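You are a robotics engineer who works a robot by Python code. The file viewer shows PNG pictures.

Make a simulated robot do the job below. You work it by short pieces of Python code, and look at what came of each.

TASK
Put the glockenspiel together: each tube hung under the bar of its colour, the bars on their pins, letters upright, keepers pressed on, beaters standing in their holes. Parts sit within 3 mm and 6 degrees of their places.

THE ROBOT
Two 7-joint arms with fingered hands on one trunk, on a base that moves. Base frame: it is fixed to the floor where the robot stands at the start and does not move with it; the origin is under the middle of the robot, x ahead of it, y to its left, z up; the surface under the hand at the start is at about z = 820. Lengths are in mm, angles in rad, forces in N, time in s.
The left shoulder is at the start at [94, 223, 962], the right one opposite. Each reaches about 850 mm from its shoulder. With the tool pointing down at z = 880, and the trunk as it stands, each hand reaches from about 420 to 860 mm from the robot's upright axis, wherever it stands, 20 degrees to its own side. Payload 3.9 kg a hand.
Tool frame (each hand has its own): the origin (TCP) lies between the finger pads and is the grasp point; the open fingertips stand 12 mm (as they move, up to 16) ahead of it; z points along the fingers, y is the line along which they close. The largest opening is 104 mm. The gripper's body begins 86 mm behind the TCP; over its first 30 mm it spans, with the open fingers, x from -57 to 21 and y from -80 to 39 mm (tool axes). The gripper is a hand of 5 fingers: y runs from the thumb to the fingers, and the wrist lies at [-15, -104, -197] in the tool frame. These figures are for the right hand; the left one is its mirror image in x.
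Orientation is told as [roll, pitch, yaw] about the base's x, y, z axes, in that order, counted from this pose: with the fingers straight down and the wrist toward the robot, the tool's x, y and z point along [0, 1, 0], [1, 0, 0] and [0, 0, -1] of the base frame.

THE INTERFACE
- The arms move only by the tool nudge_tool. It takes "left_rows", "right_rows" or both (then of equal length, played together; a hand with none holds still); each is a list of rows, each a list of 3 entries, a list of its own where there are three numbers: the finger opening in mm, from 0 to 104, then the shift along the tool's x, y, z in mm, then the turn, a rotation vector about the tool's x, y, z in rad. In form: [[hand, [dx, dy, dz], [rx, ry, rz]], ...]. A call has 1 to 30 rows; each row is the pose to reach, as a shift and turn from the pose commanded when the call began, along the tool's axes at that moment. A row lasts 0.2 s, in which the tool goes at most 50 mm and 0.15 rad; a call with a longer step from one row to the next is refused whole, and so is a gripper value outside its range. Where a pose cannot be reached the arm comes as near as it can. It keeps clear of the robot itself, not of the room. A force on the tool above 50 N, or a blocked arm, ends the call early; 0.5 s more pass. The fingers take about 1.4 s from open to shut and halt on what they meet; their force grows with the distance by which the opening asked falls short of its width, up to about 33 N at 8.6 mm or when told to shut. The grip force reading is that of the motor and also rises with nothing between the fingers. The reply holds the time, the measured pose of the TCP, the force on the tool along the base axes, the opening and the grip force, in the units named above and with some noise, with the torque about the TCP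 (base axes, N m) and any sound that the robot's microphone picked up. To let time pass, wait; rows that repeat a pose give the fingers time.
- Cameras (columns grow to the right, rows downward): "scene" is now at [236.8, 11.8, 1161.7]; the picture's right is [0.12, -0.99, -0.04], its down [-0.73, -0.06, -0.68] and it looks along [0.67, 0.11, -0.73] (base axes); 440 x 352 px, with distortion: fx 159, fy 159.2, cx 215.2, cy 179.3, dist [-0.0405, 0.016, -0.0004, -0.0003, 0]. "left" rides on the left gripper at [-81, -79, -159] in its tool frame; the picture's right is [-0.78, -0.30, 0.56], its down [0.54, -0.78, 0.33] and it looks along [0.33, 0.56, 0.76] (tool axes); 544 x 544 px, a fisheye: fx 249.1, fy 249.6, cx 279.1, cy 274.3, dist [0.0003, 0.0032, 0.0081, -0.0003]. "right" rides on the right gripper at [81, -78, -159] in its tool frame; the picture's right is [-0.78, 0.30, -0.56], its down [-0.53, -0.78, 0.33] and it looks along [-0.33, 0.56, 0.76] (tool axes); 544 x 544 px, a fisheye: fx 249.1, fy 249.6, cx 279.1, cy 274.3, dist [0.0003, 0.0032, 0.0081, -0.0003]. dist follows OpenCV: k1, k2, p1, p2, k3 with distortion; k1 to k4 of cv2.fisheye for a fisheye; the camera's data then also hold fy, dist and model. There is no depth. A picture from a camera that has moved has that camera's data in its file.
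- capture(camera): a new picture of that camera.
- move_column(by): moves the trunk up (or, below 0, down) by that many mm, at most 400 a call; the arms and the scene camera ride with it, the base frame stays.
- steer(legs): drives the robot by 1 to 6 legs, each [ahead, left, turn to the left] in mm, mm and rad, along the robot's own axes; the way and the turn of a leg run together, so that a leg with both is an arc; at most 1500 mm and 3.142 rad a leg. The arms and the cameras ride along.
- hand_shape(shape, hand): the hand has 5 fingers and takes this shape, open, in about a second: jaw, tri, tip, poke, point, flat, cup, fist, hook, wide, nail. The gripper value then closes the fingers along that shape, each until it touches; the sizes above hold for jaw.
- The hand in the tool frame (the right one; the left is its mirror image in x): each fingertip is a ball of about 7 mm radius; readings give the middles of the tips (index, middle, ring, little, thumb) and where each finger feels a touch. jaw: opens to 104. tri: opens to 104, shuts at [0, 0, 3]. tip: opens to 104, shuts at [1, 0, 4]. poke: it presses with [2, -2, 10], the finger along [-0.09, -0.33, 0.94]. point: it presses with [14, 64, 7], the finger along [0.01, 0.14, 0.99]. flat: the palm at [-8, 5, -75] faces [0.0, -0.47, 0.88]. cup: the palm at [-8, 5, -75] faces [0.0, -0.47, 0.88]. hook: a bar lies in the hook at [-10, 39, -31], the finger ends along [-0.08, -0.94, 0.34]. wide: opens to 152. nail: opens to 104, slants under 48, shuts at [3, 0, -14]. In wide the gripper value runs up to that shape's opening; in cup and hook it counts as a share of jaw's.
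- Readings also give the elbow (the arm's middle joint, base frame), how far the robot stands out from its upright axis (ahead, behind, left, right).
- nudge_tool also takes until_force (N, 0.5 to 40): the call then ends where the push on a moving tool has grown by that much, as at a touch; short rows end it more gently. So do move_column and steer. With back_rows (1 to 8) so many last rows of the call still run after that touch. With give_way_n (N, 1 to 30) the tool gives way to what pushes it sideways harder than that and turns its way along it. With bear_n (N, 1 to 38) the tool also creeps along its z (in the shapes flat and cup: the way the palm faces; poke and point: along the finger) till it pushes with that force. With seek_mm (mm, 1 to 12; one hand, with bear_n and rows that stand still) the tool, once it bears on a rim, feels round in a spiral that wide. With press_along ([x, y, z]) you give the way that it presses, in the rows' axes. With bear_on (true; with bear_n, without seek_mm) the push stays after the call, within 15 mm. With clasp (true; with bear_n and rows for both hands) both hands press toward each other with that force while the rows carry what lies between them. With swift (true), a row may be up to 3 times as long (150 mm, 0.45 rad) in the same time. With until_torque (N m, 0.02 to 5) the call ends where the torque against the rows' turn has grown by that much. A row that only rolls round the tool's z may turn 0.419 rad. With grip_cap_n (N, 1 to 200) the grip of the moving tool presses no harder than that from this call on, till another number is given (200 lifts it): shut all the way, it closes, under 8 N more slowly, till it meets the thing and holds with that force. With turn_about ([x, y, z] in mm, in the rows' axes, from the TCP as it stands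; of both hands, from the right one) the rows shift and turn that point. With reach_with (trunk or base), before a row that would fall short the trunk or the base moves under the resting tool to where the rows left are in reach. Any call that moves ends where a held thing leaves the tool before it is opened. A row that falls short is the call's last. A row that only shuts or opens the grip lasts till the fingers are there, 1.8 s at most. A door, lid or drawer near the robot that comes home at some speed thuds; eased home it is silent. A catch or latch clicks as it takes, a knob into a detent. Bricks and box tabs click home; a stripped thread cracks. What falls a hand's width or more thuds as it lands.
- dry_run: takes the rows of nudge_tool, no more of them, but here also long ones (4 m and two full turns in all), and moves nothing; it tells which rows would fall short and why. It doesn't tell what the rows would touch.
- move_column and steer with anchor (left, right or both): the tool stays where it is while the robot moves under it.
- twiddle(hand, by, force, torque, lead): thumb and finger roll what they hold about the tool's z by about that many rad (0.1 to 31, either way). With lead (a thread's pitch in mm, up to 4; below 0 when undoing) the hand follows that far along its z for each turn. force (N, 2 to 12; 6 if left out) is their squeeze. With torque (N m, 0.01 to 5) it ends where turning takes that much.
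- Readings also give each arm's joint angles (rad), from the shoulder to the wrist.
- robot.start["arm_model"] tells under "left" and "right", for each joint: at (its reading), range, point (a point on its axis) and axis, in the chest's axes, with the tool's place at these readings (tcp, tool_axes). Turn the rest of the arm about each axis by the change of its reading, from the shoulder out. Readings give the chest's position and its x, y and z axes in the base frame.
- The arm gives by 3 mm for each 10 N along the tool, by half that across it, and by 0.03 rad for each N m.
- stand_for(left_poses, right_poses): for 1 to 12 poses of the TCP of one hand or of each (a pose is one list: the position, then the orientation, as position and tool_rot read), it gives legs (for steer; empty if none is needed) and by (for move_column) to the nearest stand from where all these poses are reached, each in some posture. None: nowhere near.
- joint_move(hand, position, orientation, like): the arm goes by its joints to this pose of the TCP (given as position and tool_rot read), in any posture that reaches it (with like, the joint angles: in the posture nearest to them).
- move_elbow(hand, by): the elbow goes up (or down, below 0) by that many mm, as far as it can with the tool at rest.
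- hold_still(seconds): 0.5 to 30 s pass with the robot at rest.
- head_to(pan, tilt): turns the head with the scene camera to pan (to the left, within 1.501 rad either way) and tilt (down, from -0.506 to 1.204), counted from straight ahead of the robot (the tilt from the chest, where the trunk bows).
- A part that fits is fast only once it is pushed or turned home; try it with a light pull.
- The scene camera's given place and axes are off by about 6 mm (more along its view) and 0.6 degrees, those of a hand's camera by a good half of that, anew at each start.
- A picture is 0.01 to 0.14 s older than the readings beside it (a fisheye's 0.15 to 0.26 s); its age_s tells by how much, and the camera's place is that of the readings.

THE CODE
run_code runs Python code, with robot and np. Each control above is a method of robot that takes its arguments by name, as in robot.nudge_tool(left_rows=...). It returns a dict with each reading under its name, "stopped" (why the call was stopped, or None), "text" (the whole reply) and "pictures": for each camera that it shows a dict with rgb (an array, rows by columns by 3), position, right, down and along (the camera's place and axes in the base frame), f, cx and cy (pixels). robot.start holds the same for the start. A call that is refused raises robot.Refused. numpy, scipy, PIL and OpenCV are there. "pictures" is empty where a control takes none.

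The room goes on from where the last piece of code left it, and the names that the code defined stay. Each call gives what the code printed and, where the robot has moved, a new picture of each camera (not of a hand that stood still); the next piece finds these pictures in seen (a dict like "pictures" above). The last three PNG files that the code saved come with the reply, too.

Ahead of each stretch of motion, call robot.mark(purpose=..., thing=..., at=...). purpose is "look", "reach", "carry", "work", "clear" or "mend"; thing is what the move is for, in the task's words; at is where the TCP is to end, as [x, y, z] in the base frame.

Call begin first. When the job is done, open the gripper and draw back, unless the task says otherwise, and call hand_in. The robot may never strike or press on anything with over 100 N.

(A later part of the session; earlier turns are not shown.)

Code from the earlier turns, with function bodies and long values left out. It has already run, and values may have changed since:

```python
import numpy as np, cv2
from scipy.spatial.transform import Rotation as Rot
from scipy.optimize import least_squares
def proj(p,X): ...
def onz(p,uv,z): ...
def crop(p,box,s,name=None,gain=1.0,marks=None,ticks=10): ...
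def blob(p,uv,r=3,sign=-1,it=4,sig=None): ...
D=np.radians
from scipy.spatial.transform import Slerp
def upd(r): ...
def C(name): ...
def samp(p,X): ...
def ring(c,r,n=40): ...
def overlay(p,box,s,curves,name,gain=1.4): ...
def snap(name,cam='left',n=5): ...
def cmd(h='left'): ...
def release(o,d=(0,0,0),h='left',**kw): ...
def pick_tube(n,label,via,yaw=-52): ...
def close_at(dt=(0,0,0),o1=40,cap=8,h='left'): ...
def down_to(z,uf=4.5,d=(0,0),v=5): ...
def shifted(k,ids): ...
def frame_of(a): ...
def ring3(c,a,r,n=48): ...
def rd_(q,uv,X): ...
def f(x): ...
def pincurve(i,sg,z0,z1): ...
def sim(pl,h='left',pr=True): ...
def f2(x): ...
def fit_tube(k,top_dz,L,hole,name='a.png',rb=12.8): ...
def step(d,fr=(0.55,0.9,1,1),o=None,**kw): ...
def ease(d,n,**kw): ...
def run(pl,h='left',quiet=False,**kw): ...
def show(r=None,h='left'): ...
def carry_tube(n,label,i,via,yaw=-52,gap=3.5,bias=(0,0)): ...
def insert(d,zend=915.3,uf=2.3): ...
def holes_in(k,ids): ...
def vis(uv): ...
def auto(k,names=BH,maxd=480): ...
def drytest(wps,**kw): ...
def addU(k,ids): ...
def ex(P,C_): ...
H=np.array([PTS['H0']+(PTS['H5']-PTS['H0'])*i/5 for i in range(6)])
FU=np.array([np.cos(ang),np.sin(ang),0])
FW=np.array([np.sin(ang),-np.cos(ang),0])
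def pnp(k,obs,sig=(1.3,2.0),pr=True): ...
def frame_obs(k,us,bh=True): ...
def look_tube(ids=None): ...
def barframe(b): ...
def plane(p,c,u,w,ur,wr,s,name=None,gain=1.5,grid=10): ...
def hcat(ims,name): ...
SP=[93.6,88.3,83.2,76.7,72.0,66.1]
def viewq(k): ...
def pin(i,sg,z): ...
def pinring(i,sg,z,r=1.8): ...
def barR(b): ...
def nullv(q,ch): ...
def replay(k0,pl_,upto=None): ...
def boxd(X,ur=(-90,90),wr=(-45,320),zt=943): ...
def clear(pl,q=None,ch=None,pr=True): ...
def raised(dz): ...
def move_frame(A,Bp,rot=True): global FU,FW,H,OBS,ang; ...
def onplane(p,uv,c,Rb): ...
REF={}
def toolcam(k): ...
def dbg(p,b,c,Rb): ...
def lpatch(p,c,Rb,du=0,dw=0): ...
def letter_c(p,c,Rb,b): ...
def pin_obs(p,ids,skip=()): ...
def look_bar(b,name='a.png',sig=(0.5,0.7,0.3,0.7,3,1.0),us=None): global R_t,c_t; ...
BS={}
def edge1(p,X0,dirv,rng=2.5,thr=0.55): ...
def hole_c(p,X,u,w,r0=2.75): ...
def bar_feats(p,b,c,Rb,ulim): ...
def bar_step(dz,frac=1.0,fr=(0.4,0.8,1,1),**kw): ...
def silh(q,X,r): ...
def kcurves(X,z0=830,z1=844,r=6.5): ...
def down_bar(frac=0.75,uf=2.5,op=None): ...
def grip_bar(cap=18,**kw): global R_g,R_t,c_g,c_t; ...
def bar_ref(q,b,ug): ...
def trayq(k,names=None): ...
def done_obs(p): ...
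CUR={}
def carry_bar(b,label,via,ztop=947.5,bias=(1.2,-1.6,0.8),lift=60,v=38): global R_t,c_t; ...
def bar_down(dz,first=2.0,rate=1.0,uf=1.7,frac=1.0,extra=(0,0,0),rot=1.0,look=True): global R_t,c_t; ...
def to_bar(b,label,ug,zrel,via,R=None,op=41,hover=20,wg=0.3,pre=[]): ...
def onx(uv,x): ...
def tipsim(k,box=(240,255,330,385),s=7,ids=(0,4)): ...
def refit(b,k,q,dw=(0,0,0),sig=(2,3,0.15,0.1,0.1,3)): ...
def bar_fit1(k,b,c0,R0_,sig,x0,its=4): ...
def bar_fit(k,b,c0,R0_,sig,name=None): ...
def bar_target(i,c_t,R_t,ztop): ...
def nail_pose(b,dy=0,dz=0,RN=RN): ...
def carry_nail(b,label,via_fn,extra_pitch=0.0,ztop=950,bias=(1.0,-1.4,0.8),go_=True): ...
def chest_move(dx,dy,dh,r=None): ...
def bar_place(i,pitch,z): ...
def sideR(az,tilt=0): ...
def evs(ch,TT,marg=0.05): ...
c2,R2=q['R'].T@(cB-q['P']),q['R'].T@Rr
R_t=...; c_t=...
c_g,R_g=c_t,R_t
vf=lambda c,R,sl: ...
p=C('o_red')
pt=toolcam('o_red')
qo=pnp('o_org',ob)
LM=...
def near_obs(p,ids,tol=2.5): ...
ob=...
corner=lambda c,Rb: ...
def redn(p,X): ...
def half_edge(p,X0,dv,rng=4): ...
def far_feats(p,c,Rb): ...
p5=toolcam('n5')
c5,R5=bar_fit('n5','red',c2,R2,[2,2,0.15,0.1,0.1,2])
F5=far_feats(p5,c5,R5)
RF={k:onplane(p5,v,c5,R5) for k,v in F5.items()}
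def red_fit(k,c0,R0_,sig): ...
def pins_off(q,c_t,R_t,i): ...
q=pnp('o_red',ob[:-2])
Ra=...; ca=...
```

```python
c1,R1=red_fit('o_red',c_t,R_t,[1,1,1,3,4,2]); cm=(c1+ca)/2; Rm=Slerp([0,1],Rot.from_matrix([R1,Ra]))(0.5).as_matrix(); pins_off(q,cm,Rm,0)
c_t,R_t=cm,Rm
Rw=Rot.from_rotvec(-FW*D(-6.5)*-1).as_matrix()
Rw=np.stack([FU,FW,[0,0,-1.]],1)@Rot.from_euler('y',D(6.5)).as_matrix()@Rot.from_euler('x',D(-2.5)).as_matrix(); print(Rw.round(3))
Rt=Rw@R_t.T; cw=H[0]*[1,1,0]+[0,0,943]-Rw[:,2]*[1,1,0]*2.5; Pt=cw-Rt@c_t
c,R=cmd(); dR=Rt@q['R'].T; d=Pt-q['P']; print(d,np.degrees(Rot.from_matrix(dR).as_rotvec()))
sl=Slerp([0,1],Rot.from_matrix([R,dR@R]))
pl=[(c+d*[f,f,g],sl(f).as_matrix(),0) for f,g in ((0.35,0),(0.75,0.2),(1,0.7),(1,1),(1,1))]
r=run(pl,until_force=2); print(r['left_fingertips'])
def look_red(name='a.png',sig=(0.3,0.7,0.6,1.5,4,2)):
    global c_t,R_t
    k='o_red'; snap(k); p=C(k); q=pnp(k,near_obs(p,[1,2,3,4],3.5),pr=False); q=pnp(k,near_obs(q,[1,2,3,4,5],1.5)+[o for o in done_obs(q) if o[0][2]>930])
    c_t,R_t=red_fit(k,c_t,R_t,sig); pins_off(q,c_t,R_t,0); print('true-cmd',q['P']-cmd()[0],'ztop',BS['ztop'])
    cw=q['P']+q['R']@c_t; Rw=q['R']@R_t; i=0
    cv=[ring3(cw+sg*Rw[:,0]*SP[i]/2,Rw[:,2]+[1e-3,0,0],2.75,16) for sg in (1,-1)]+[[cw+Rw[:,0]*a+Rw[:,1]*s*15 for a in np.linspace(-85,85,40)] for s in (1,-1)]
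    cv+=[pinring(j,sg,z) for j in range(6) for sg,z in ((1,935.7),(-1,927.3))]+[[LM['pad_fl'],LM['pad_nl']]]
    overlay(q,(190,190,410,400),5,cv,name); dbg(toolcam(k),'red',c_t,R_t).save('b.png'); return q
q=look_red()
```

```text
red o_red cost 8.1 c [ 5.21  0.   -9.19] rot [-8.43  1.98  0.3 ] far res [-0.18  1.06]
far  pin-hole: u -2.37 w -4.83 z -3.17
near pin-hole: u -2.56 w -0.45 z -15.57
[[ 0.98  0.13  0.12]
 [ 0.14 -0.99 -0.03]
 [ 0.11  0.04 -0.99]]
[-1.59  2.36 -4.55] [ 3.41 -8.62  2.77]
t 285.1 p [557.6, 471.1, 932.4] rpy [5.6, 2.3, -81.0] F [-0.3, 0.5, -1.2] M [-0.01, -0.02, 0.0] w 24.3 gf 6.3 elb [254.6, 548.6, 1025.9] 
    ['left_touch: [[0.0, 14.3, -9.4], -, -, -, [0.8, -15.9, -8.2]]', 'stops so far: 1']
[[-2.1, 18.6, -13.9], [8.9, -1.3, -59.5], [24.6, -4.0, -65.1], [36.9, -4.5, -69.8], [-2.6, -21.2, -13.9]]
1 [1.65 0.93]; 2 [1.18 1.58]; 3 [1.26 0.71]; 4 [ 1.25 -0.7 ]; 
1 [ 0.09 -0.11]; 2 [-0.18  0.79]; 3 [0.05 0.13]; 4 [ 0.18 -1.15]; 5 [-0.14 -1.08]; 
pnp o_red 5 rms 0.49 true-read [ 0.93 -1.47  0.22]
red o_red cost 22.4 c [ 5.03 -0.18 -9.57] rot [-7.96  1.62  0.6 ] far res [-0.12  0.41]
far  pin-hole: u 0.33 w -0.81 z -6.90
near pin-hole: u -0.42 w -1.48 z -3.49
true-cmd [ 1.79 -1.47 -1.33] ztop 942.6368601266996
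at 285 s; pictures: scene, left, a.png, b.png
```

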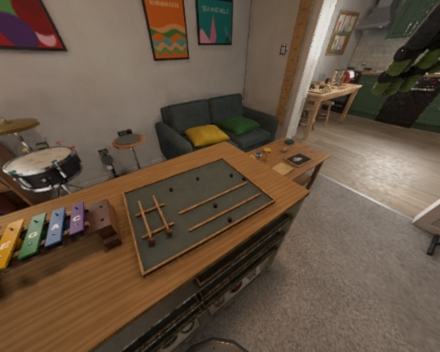

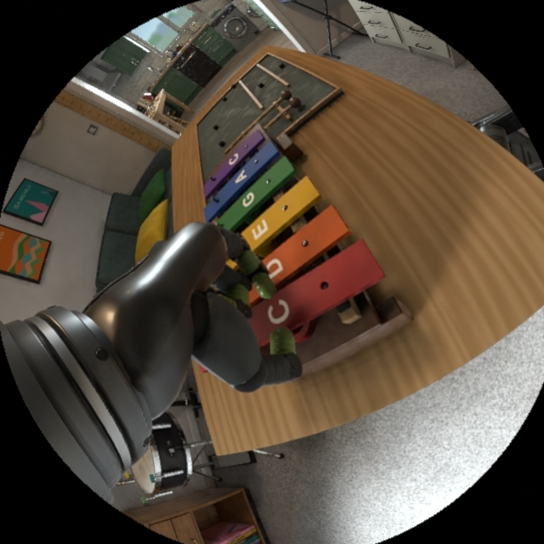

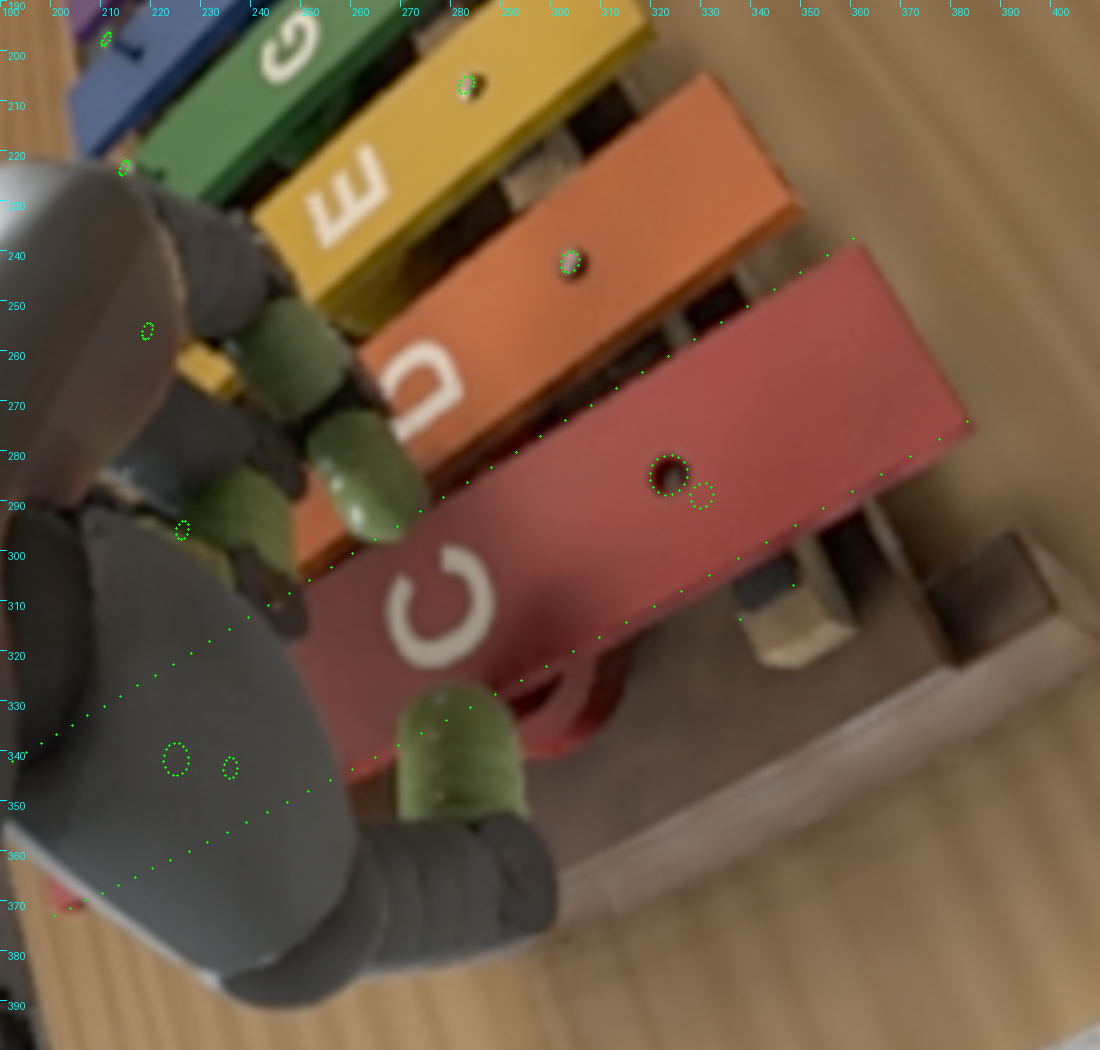

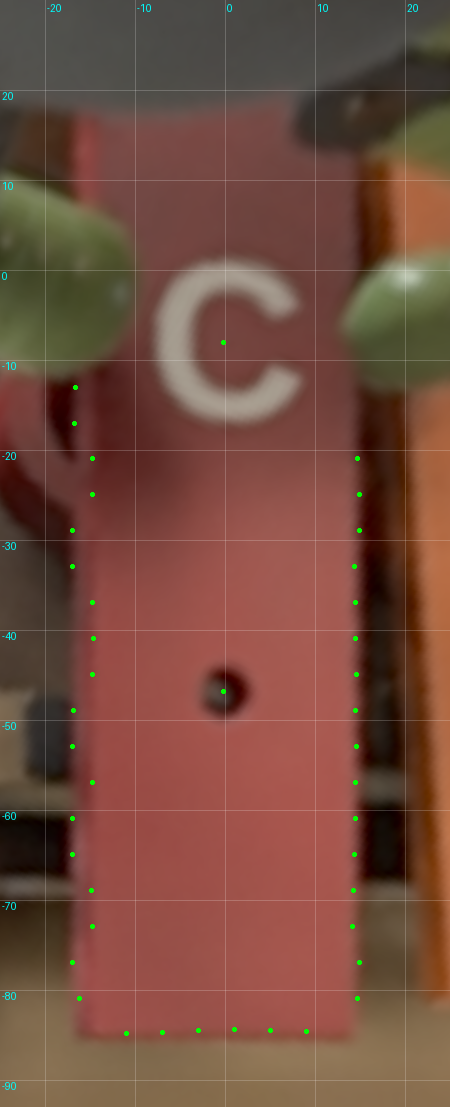

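```python
c,R=cmd(); d=-0.1*FU-0.6*FW
r=run([(c+d*min(1,z/2)-[0,0,z],R,0) for z in (1.5,3,4,5,6,7,7.3)],until_force=1.6); print(r['left_fingertips'])
q=look_red()
```

```text
t 286.8 p [557.7, 471.8, 927.9] rpy [5.6, 2.3, -81.1] F [-0.4, -0.2, -1.4] M [0.04, -0.02, 0.01] w 24.3 gf 6.3 elb [255.2, 545.0, 1026.5] 
    ['left_touch: [[0.3, 13.5, -8.9], -, -, -, [1.4, -15.9, -8.6]]', 'stops so far: 1']
[[-2.1, 18.6, -13.9], [8.9, -1.3, -59.5], [24.6, -4.0, -65.1], [36.9, -4.5, -69.8], [-2.6, -21.2, -13.9]]
1 [ 0.08 -0.41]; 2 [-0.04 -0.76]; 3 [-0.42  0.45]; 4 [-0.24 -1.56]; 
1 [0.11 0.09]; 2 [ 0.08 -0.2 ]; 3 [-0.2   1.07]; 4 [-0.04 -0.93]; 5 [-0.4  -0.75]; 
pnp o_red 5 rms 0.49 true-read [ 0.89 -0.8  -1.54]
red o_red cost 17.1 c [ 5.25 -0.03 -9.22] rot [-8.52  0.76  0.38] far res [-0.11  0.08]
far  pin-hole: u -0.19 w 0.35 z 0.39
near pin-hole: u -0.78 w -0.34 z 2.40
true-cmd [ 2.03 -0.68 -0.29] ztop 936.0479662572477
at 287 s; pictures: scene, left, a.png, b.png
```

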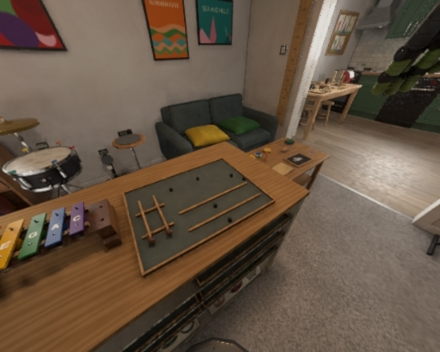

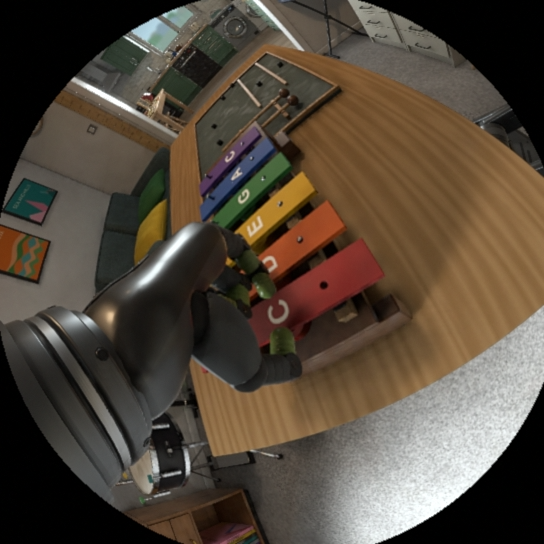

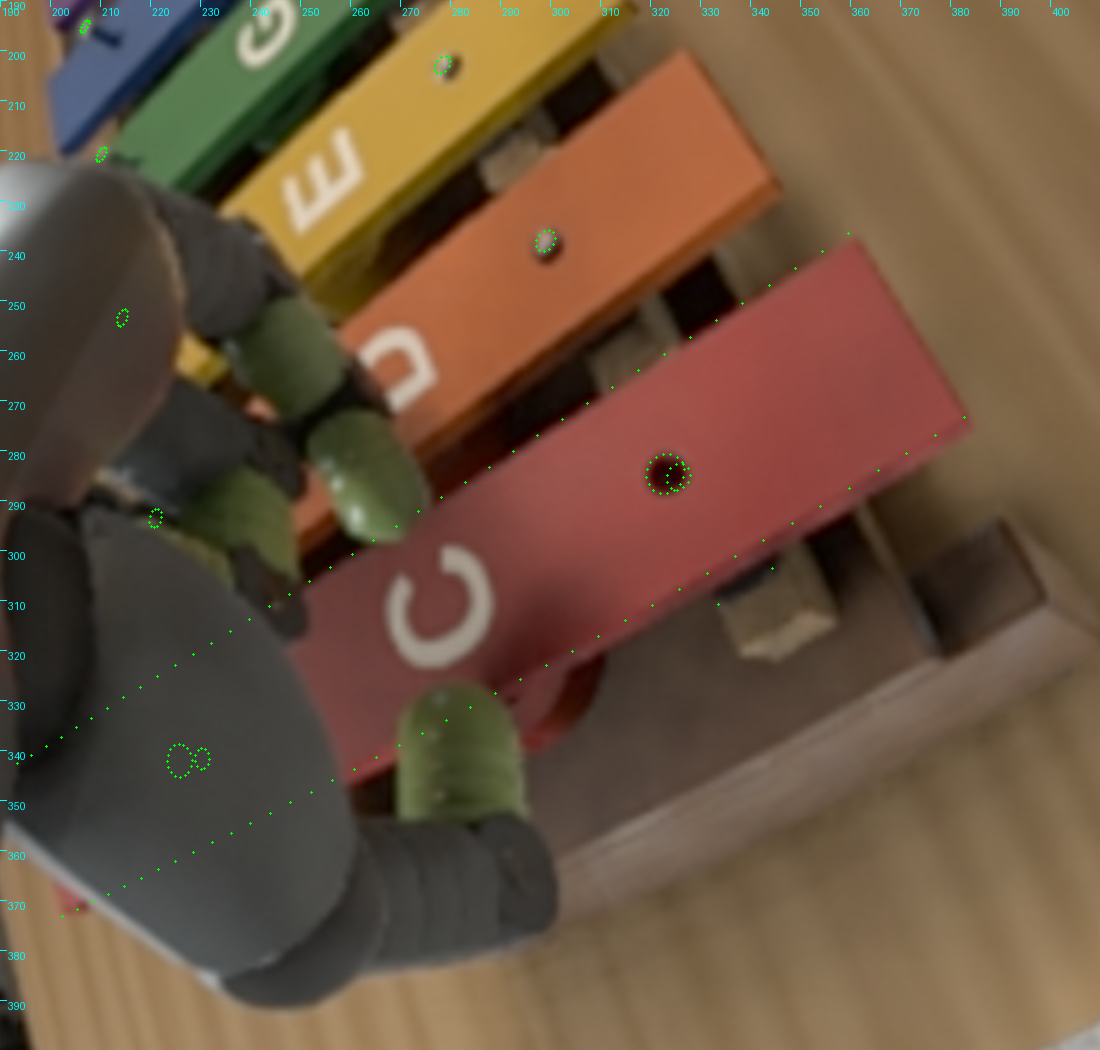

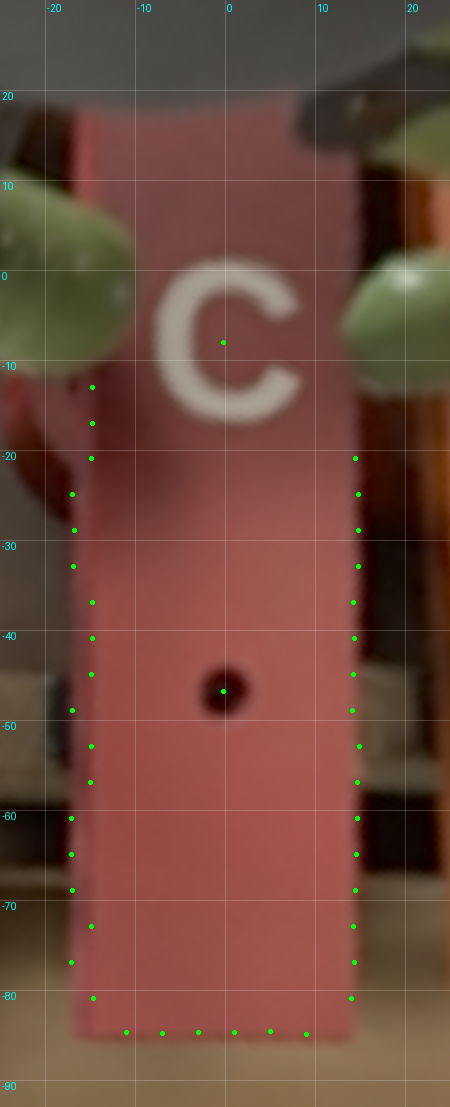

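```python
c,R=cmd(); d=-0.75*FU+0.1*FW
r=run([(c+d,R,0)]+[(c+d-[0,0,z],R,0) for z in (0.8,1.8,2.8,3.7,4)],until_force=1.8); print(r['left_fingertips'])
q=look_red()
```

```text
t 288.0 p [555.8, 471.2, 926.5] rpy [5.6, 2.3, -81.0] F [-0.1, -0.2, 0.7] M [-0.03, 0.03, 0.0] w 24.3 gf 6.0 elb [254.1, 548.9, 1024.2] STOP: stopped in row 3 (left hand): the force on the tool changed by as much as was asked; the commanded pose now li
    ['left_touch: [[1.1, 13.3, -9.0], -, -, -, [0.9, -15.8, -8.2]]', 'stops so far: 1']
[[-2.1, 18.6, -13.9], [8.9, -1.3, -59.5], [24.6, -4.0, -65.1], [36.9, -4.5, -69.8], [-2.6, -21.2, -13.9]]
1 [ 0.86 -0.43]; 2 [ 0.34 -0.52]; 3 [ 0.32 -0.72]; 4 [ 0.12 -0.93]; 
1 [0.2  0.05]; 2 [-0.12  0.11]; 3 [ 0.02 -0.05]; 4 [-0.13 -0.22]; 5 [ 0.35 -1.34]; 
pnp o_red 5 rms 0.39 true-read [ 1.11 -0.64 -0.92]
red o_red cost 18.7 c [ 5.35  0.02 -9.29] rot [-9.94  0.67  0.75] far res [-0.03  0.26]
far  pin-hole: u 1.44 w -0.17 z 1.14
near pin-hole: u 0.87 w -0.52 z 3.05
true-cmd [ 1.08 -0.92 -0.92] ztop 935.3383388556448
at 288 s; pictures: scene, a.png, b.png
```

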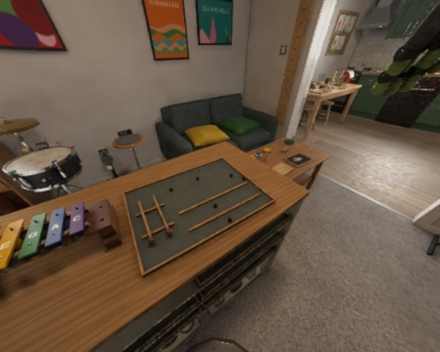

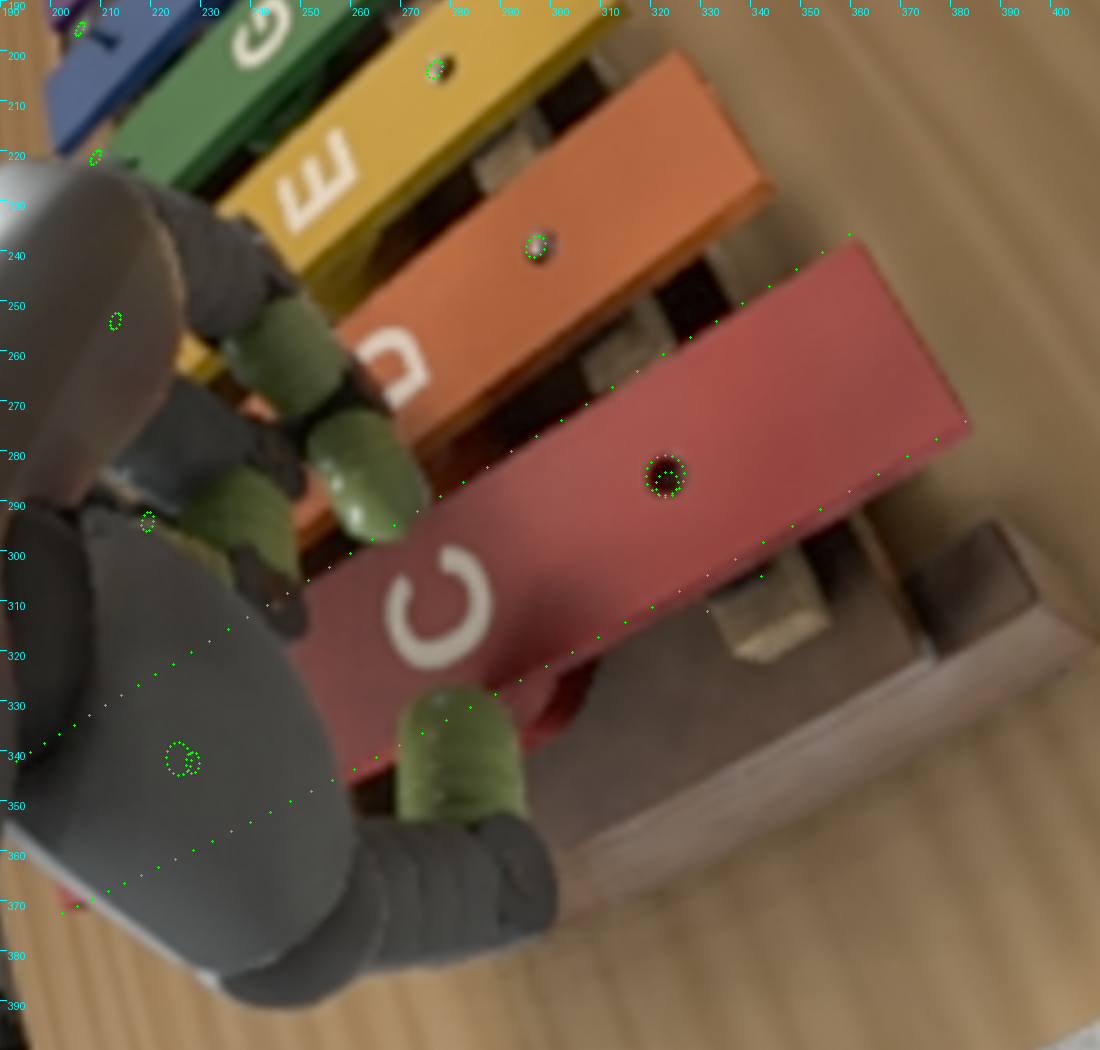

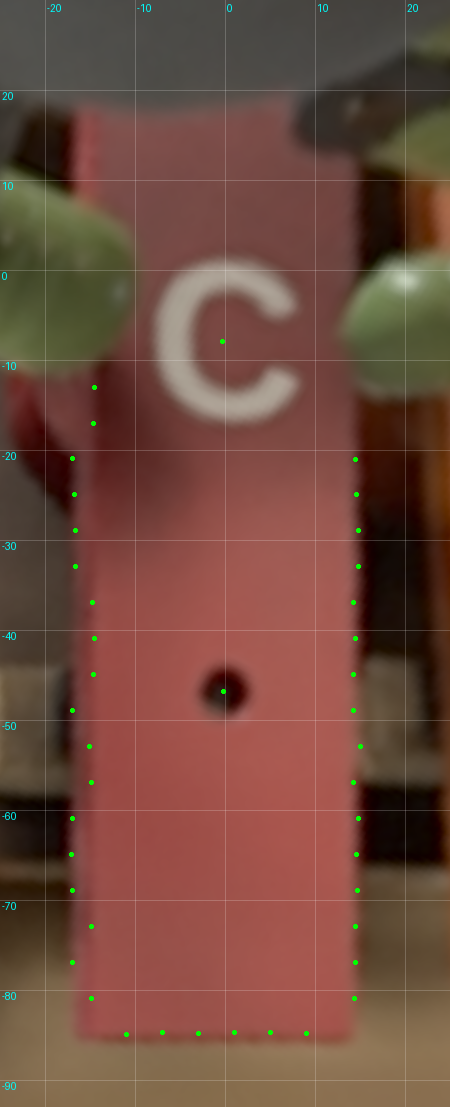

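```python
c,R=cmd(); d=0.65*FU+0.3*FW
r=run([(c+d*0.8+[0,0,0.7],R,0),(c+d+[0,0,0.4],R,0)]+[(c+d-[0,0,z],R,0) for z in (0.4,1.3,2.3,3.3,4.0)],until_force=1.8); print(r['left_fingertips'])
q=look_red()
```

```text
t 289.5 p [556.3, 471.1, 926.6] rpy [5.6, 2.3, -81.0] F [0.1, -0.6, 1.1] M [0.02, 0.0, 0.01] w 24.7 gf 6.3 elb [254.1, 548.9, 1024.2] STOP: stopped in row 5 (left hand): the force on the tool changed by as much as was asked; the commanded pose now li
    ['left_touch: [[1.0, 14.0, -8.8], -, -, -, [0.4, -15.4, -7.8]]', 'stops so far: 1']
[[-2.1, 18.6, -13.9], [8.9, -1.3, -59.5], [24.6, -4.0, -65.1], [36.9, -4.5, -69.8], [-2.6, -21.2, -13.9]]
1 [ 0.95 -1.17]; 2 [ 0.98 -1.3 ]; 3 [ 0.43 -0.6 ]; 4 [ 0.23 -1.14]; 
1 [0.08 0.01]; 2 [ 0.25 -0.19]; 3 [-0.13  0.41]; 4 [-0.22 -0.2 ]; 5 [ 0.04 -0.63]; 
pnp o_red 5 rms 0.25 true-read [ 1.32  0.09 -0.51]
red o_red cost 16.8 c [ 5.34 -0.01 -9.27] rot [-10.68   0.76   0.72] far res [-0.05  0.12]
far  pin-hole: u 0.66 w 0.31 z 0.55
near pin-hole: u 0.07 w -0.03 z 2.62
true-cmd [ 1.1  -0.09 -0.51] ztop 935.8343023003761
at 290 s; pictures: scene, a.png, b.png
```

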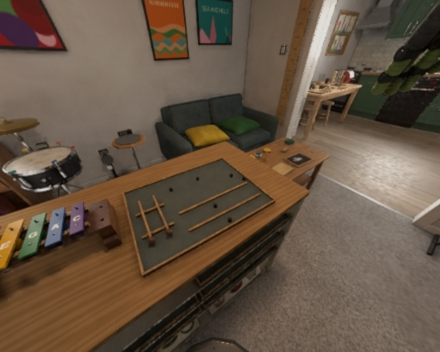

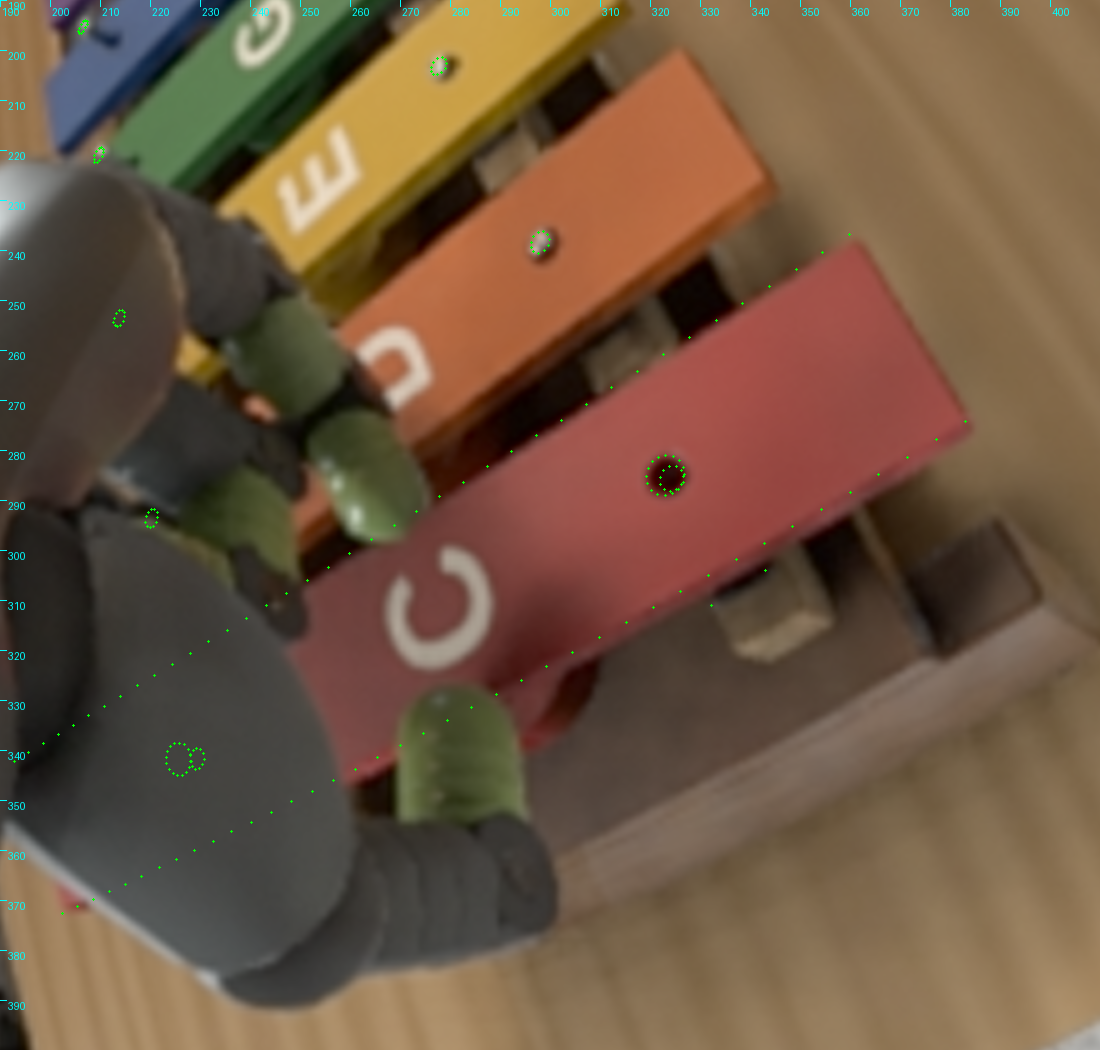

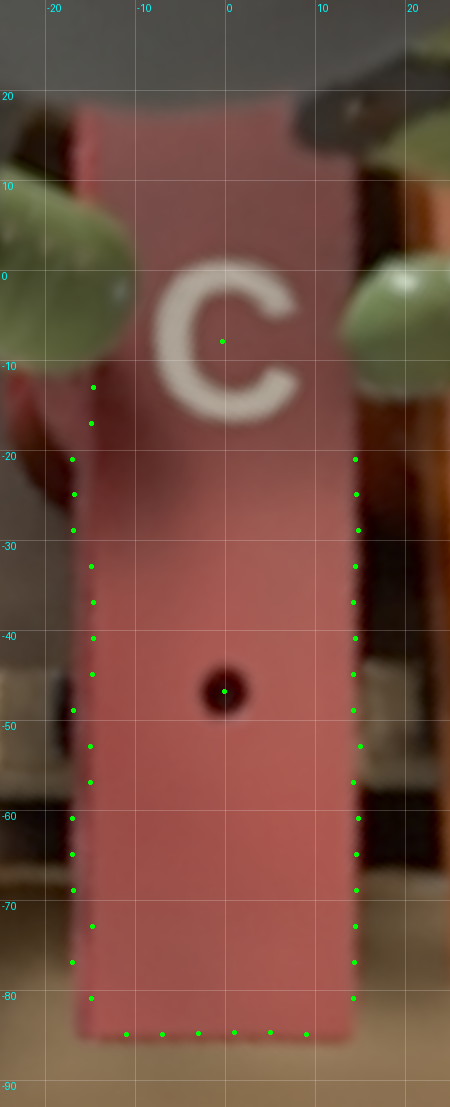

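```python
k='o_red2'; snap(k,n=20); p=C(k)
a=crop(p,(314,276,334,294),30,None,2.6,ticks=2); b_=crop(p,(315,285,365,330),12,None,2.0,ticks=5,marks=[proj(q,LM['pad_fl']),proj(q,LM['pad_nl'])])
hcat([a,b_],'a.png')
s=snap('sc','scene',10); uv=proj(s,H[0]); print(uv)
rr=snap('rr','right',6); print(proj(rr,H[0]))
print(proj(q,pin(0,-1,926.6)))
```

```text
[-54.54 272.  ]
[-112.04  191.48]
[324.81 285.99]
at 290 s; pictures: a.png
```

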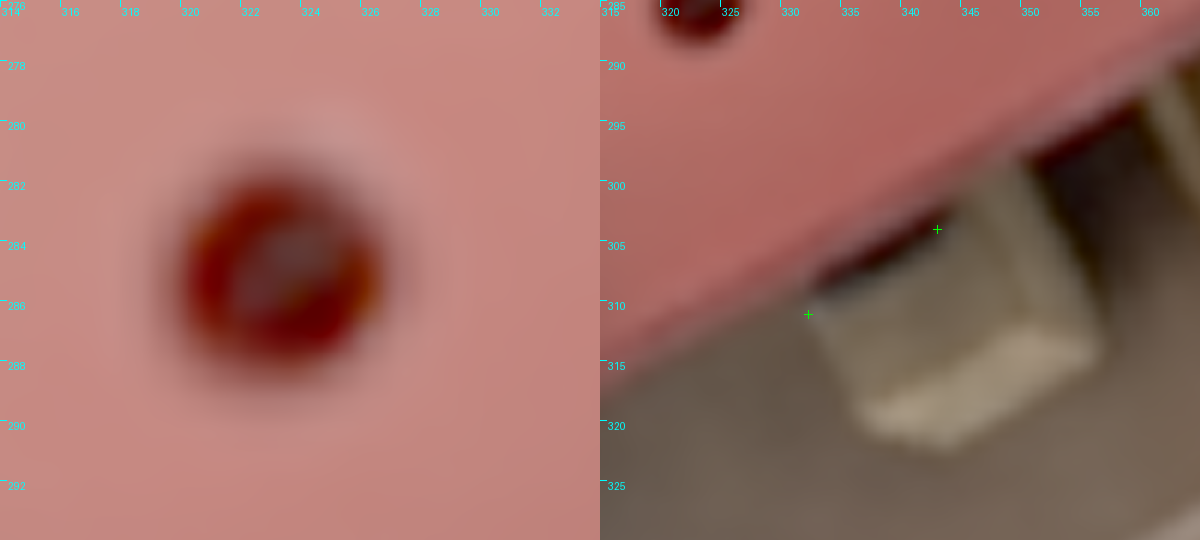

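```python
c,R=cmd(); d=0.1*FU+1.3*FW
r=run([(c+d*0.7+[0,0,0.8],R,0),(c+d+[0,0,0.5],R,0)]+[(c+d-[0,0,z],R,0) for z in (0.3,1.2,2.2,3.2,4.2,4.6)],until_force=1.8); print(r['left_fingertips'])
q=look_red()
```

```text
t 291.8 p [558.0, 469.4, 922.1] rpy [5.6, 2.3, -81.0] F [0.7, -0.5, 0.6] M [0.01, 0.0, 0.01] w 24.7 gf 5.8 elb [254.1, 548.9, 1024.2] STOP: stopped in row 8 (left hand): the force on the tool changed by as much as was asked; the commanded pose now li
    ['left_touch: [[0.0, 13.7, -9.3], -, -, -, [2.2, -16.1, -8.7]]', 'stops so far: 1']
[[-2.1, 18.6, -13.9], [8.9, -1.3, -59.5], [24.6, -4.0, -65.1], [36.9, -4.5, -69.8], [-2.6, -21.2, -13.9]]
1 [ 0.84 -0.97]; 2 [0.13 0.14]; 3 [-0.    0.53]; 4 [ 0.02 -0.43]; 
1 [ 0.47 -0.63]; 2 [-0.13  0.36]; 3 [-0.2  0.7]; 4 [-0.13 -0.33]; 5 [ 0.72 -1.49]; 
pnp o_red 4 rms 0.42 true-read [0.34 0.23 0.25]
red o_red cost 17.2 c [ 5.31  0.02 -9.22] rot [-10.23   3.85   0.59] far res [-0.09  0.39]
far  pin-hole: u 0.29 w -1.19 z 1.84
near pin-hole: u -0.99 w -1.81 z 8.87
true-cmd [ 1.54 -0.37  0.25] ztop 932.0410371460999
at 292 s; pictures: scene, left, a.png, b.png
```

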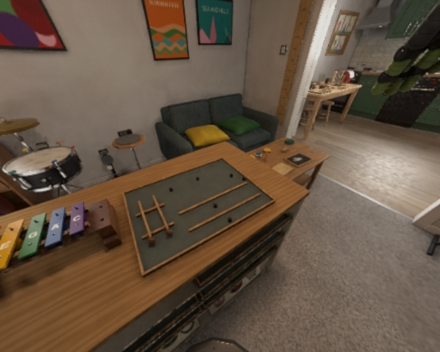

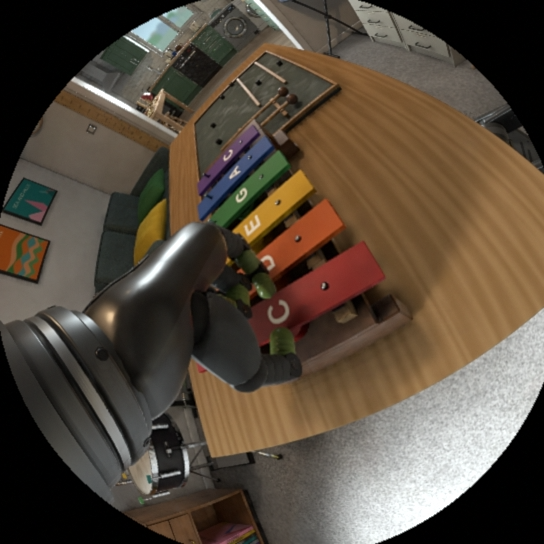

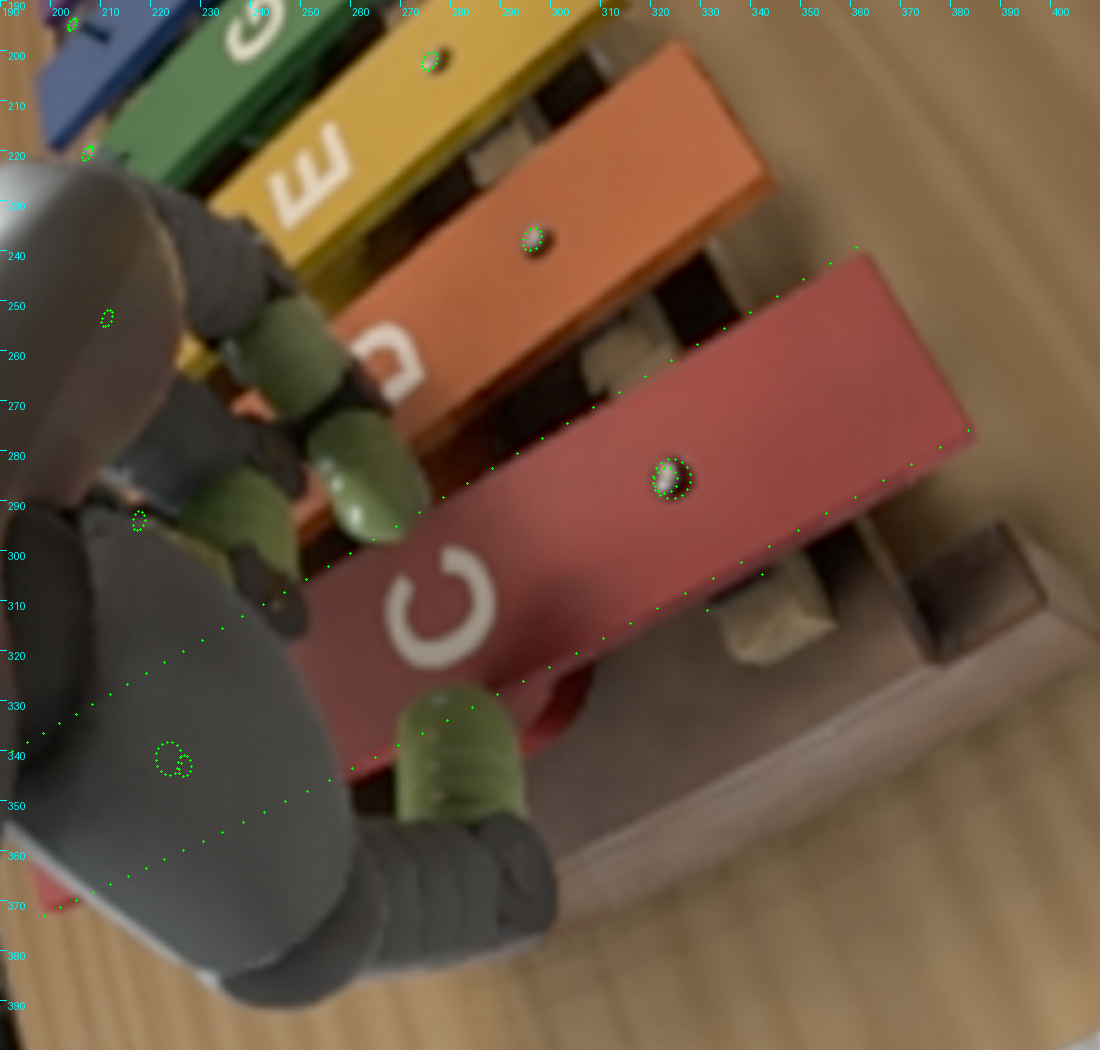

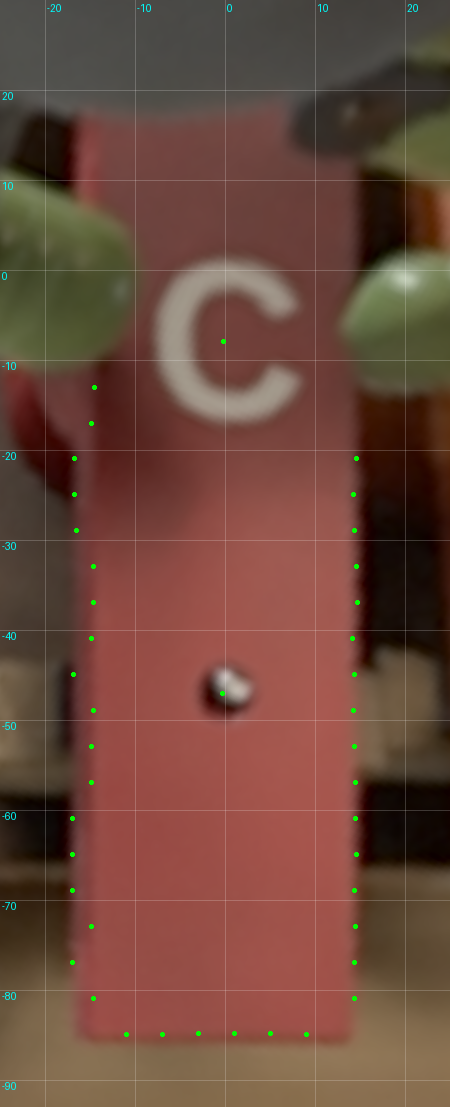

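```python
r=upd(robot.hold_still(seconds=1.0)); show(r)
k='o_red2'; snap(k,n=12); p=C(k)
crop(p,(180,170,300,260),9,'a.png',1.6,marks=[proj(q,pin(j,1,935.7)) for j in range(6)])
```

```text
t 292.8 p [558.0, 469.3, 922.1] rpy [5.6, 2.3, -81.0] F [0.5, 0.1, 1.1] M [0.01, 0.04, 0.0] w 24.7 gf 5.9 elb [254.1, 548.9, 1024.2] 
    ['left_mean force: [0.6, 0.08, 0.82]', 'left_touch: [[0.1, 13.5, -8.7], -, -, -, [1.7, -16.2, -7.1]]', 'stops so far: 1']
at 293 s; pictures: scene, a.png
```

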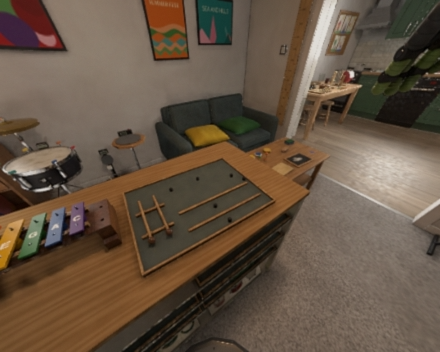

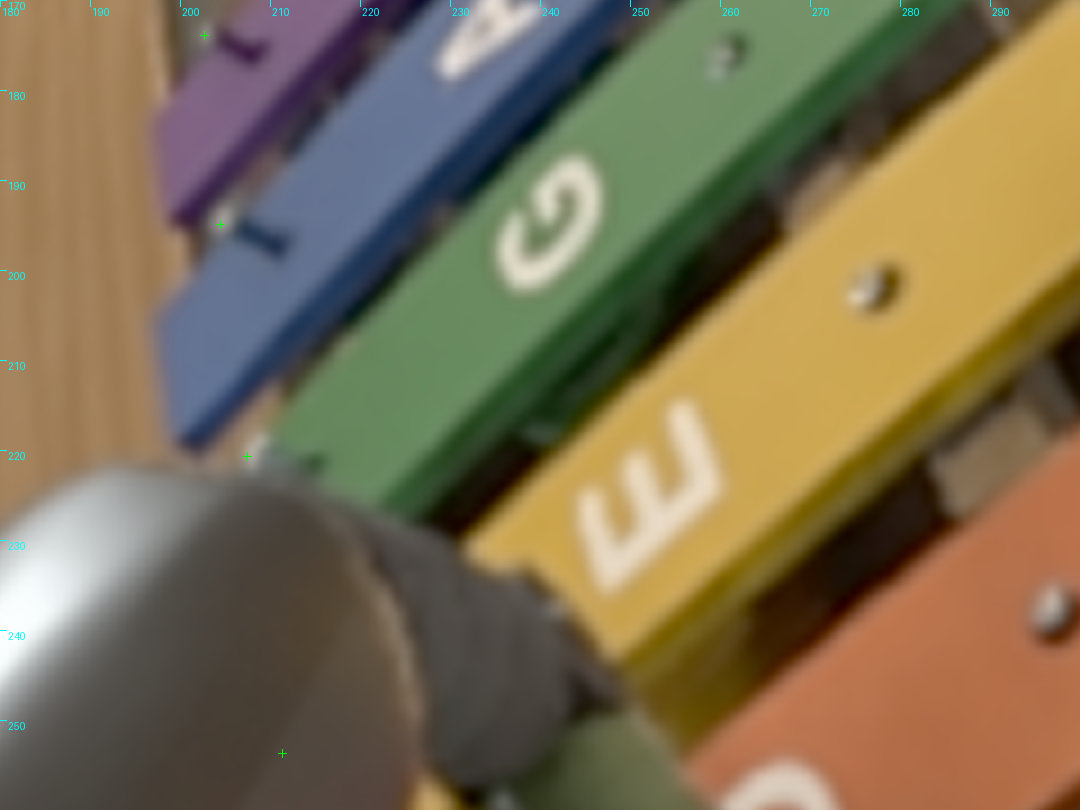

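```python
c,R=cmd(); d=0.75*FU-0.1*FW
r=run([(c+d*0.8+[0,0,0.3],R,0),(c+d,R,0)]+[(c+d-[0,0,z],R,0) for z in (0.8,1.6,2.5,3.5,4.0)],until_force=3); print(r['left_fingertips'])
q=look_red()
```

```text
t 294.6 p [558.7, 470.1, 919.5] rpy [5.6, 2.3, -81.1] F [0.5, -0.6, 0.5] M [0.01, 0.0, 0.02] w 24.7 gf 5.6 elb [254.1, 548.9, 1024.2] 
    ['left_touch: [[-0.8, 14.8, -9.0], -, -, -, [1.2, -15.7, -7.7]]', 'stops so far: 1']
[[-3.5, 19.0, -13.9], [8.9, -1.3, -59.5], [24.6, -4.0, -65.1], [36.9, -4.5, -69.8], [-1.9, -20.5, -14.5]]
1 [1.25 0.1 ]; 2 [ 1.07 -1.45]; 3 [ 0.48 -0.19]; 4 [ 0.34 -0.7 ]; 
1 [0.1  0.33]; 2 [ 0.22 -1.02]; 3 [-0.16  0.33]; 4 [-0.14 -0.15]; 5 [0.18 0.47]; 
pnp o_red 5 rms 0.41 true-read [ 1.1  -0.57 -0.18]
red o_red cost 15.0 c [ 5.32  0.38 -9.15] rot [-9.57  1.59  0.02] far res [-0.23  0.46]
far  pin-hole: u -1.26 w -1.47 z 6.83
near pin-hole: u -2.01 w -2.73 z 10.18
true-cmd [ 2.28 -0.67  1.22] ztop 928.9213963824935
at 295 s; pictures: scene, left, a.png, b.png
```

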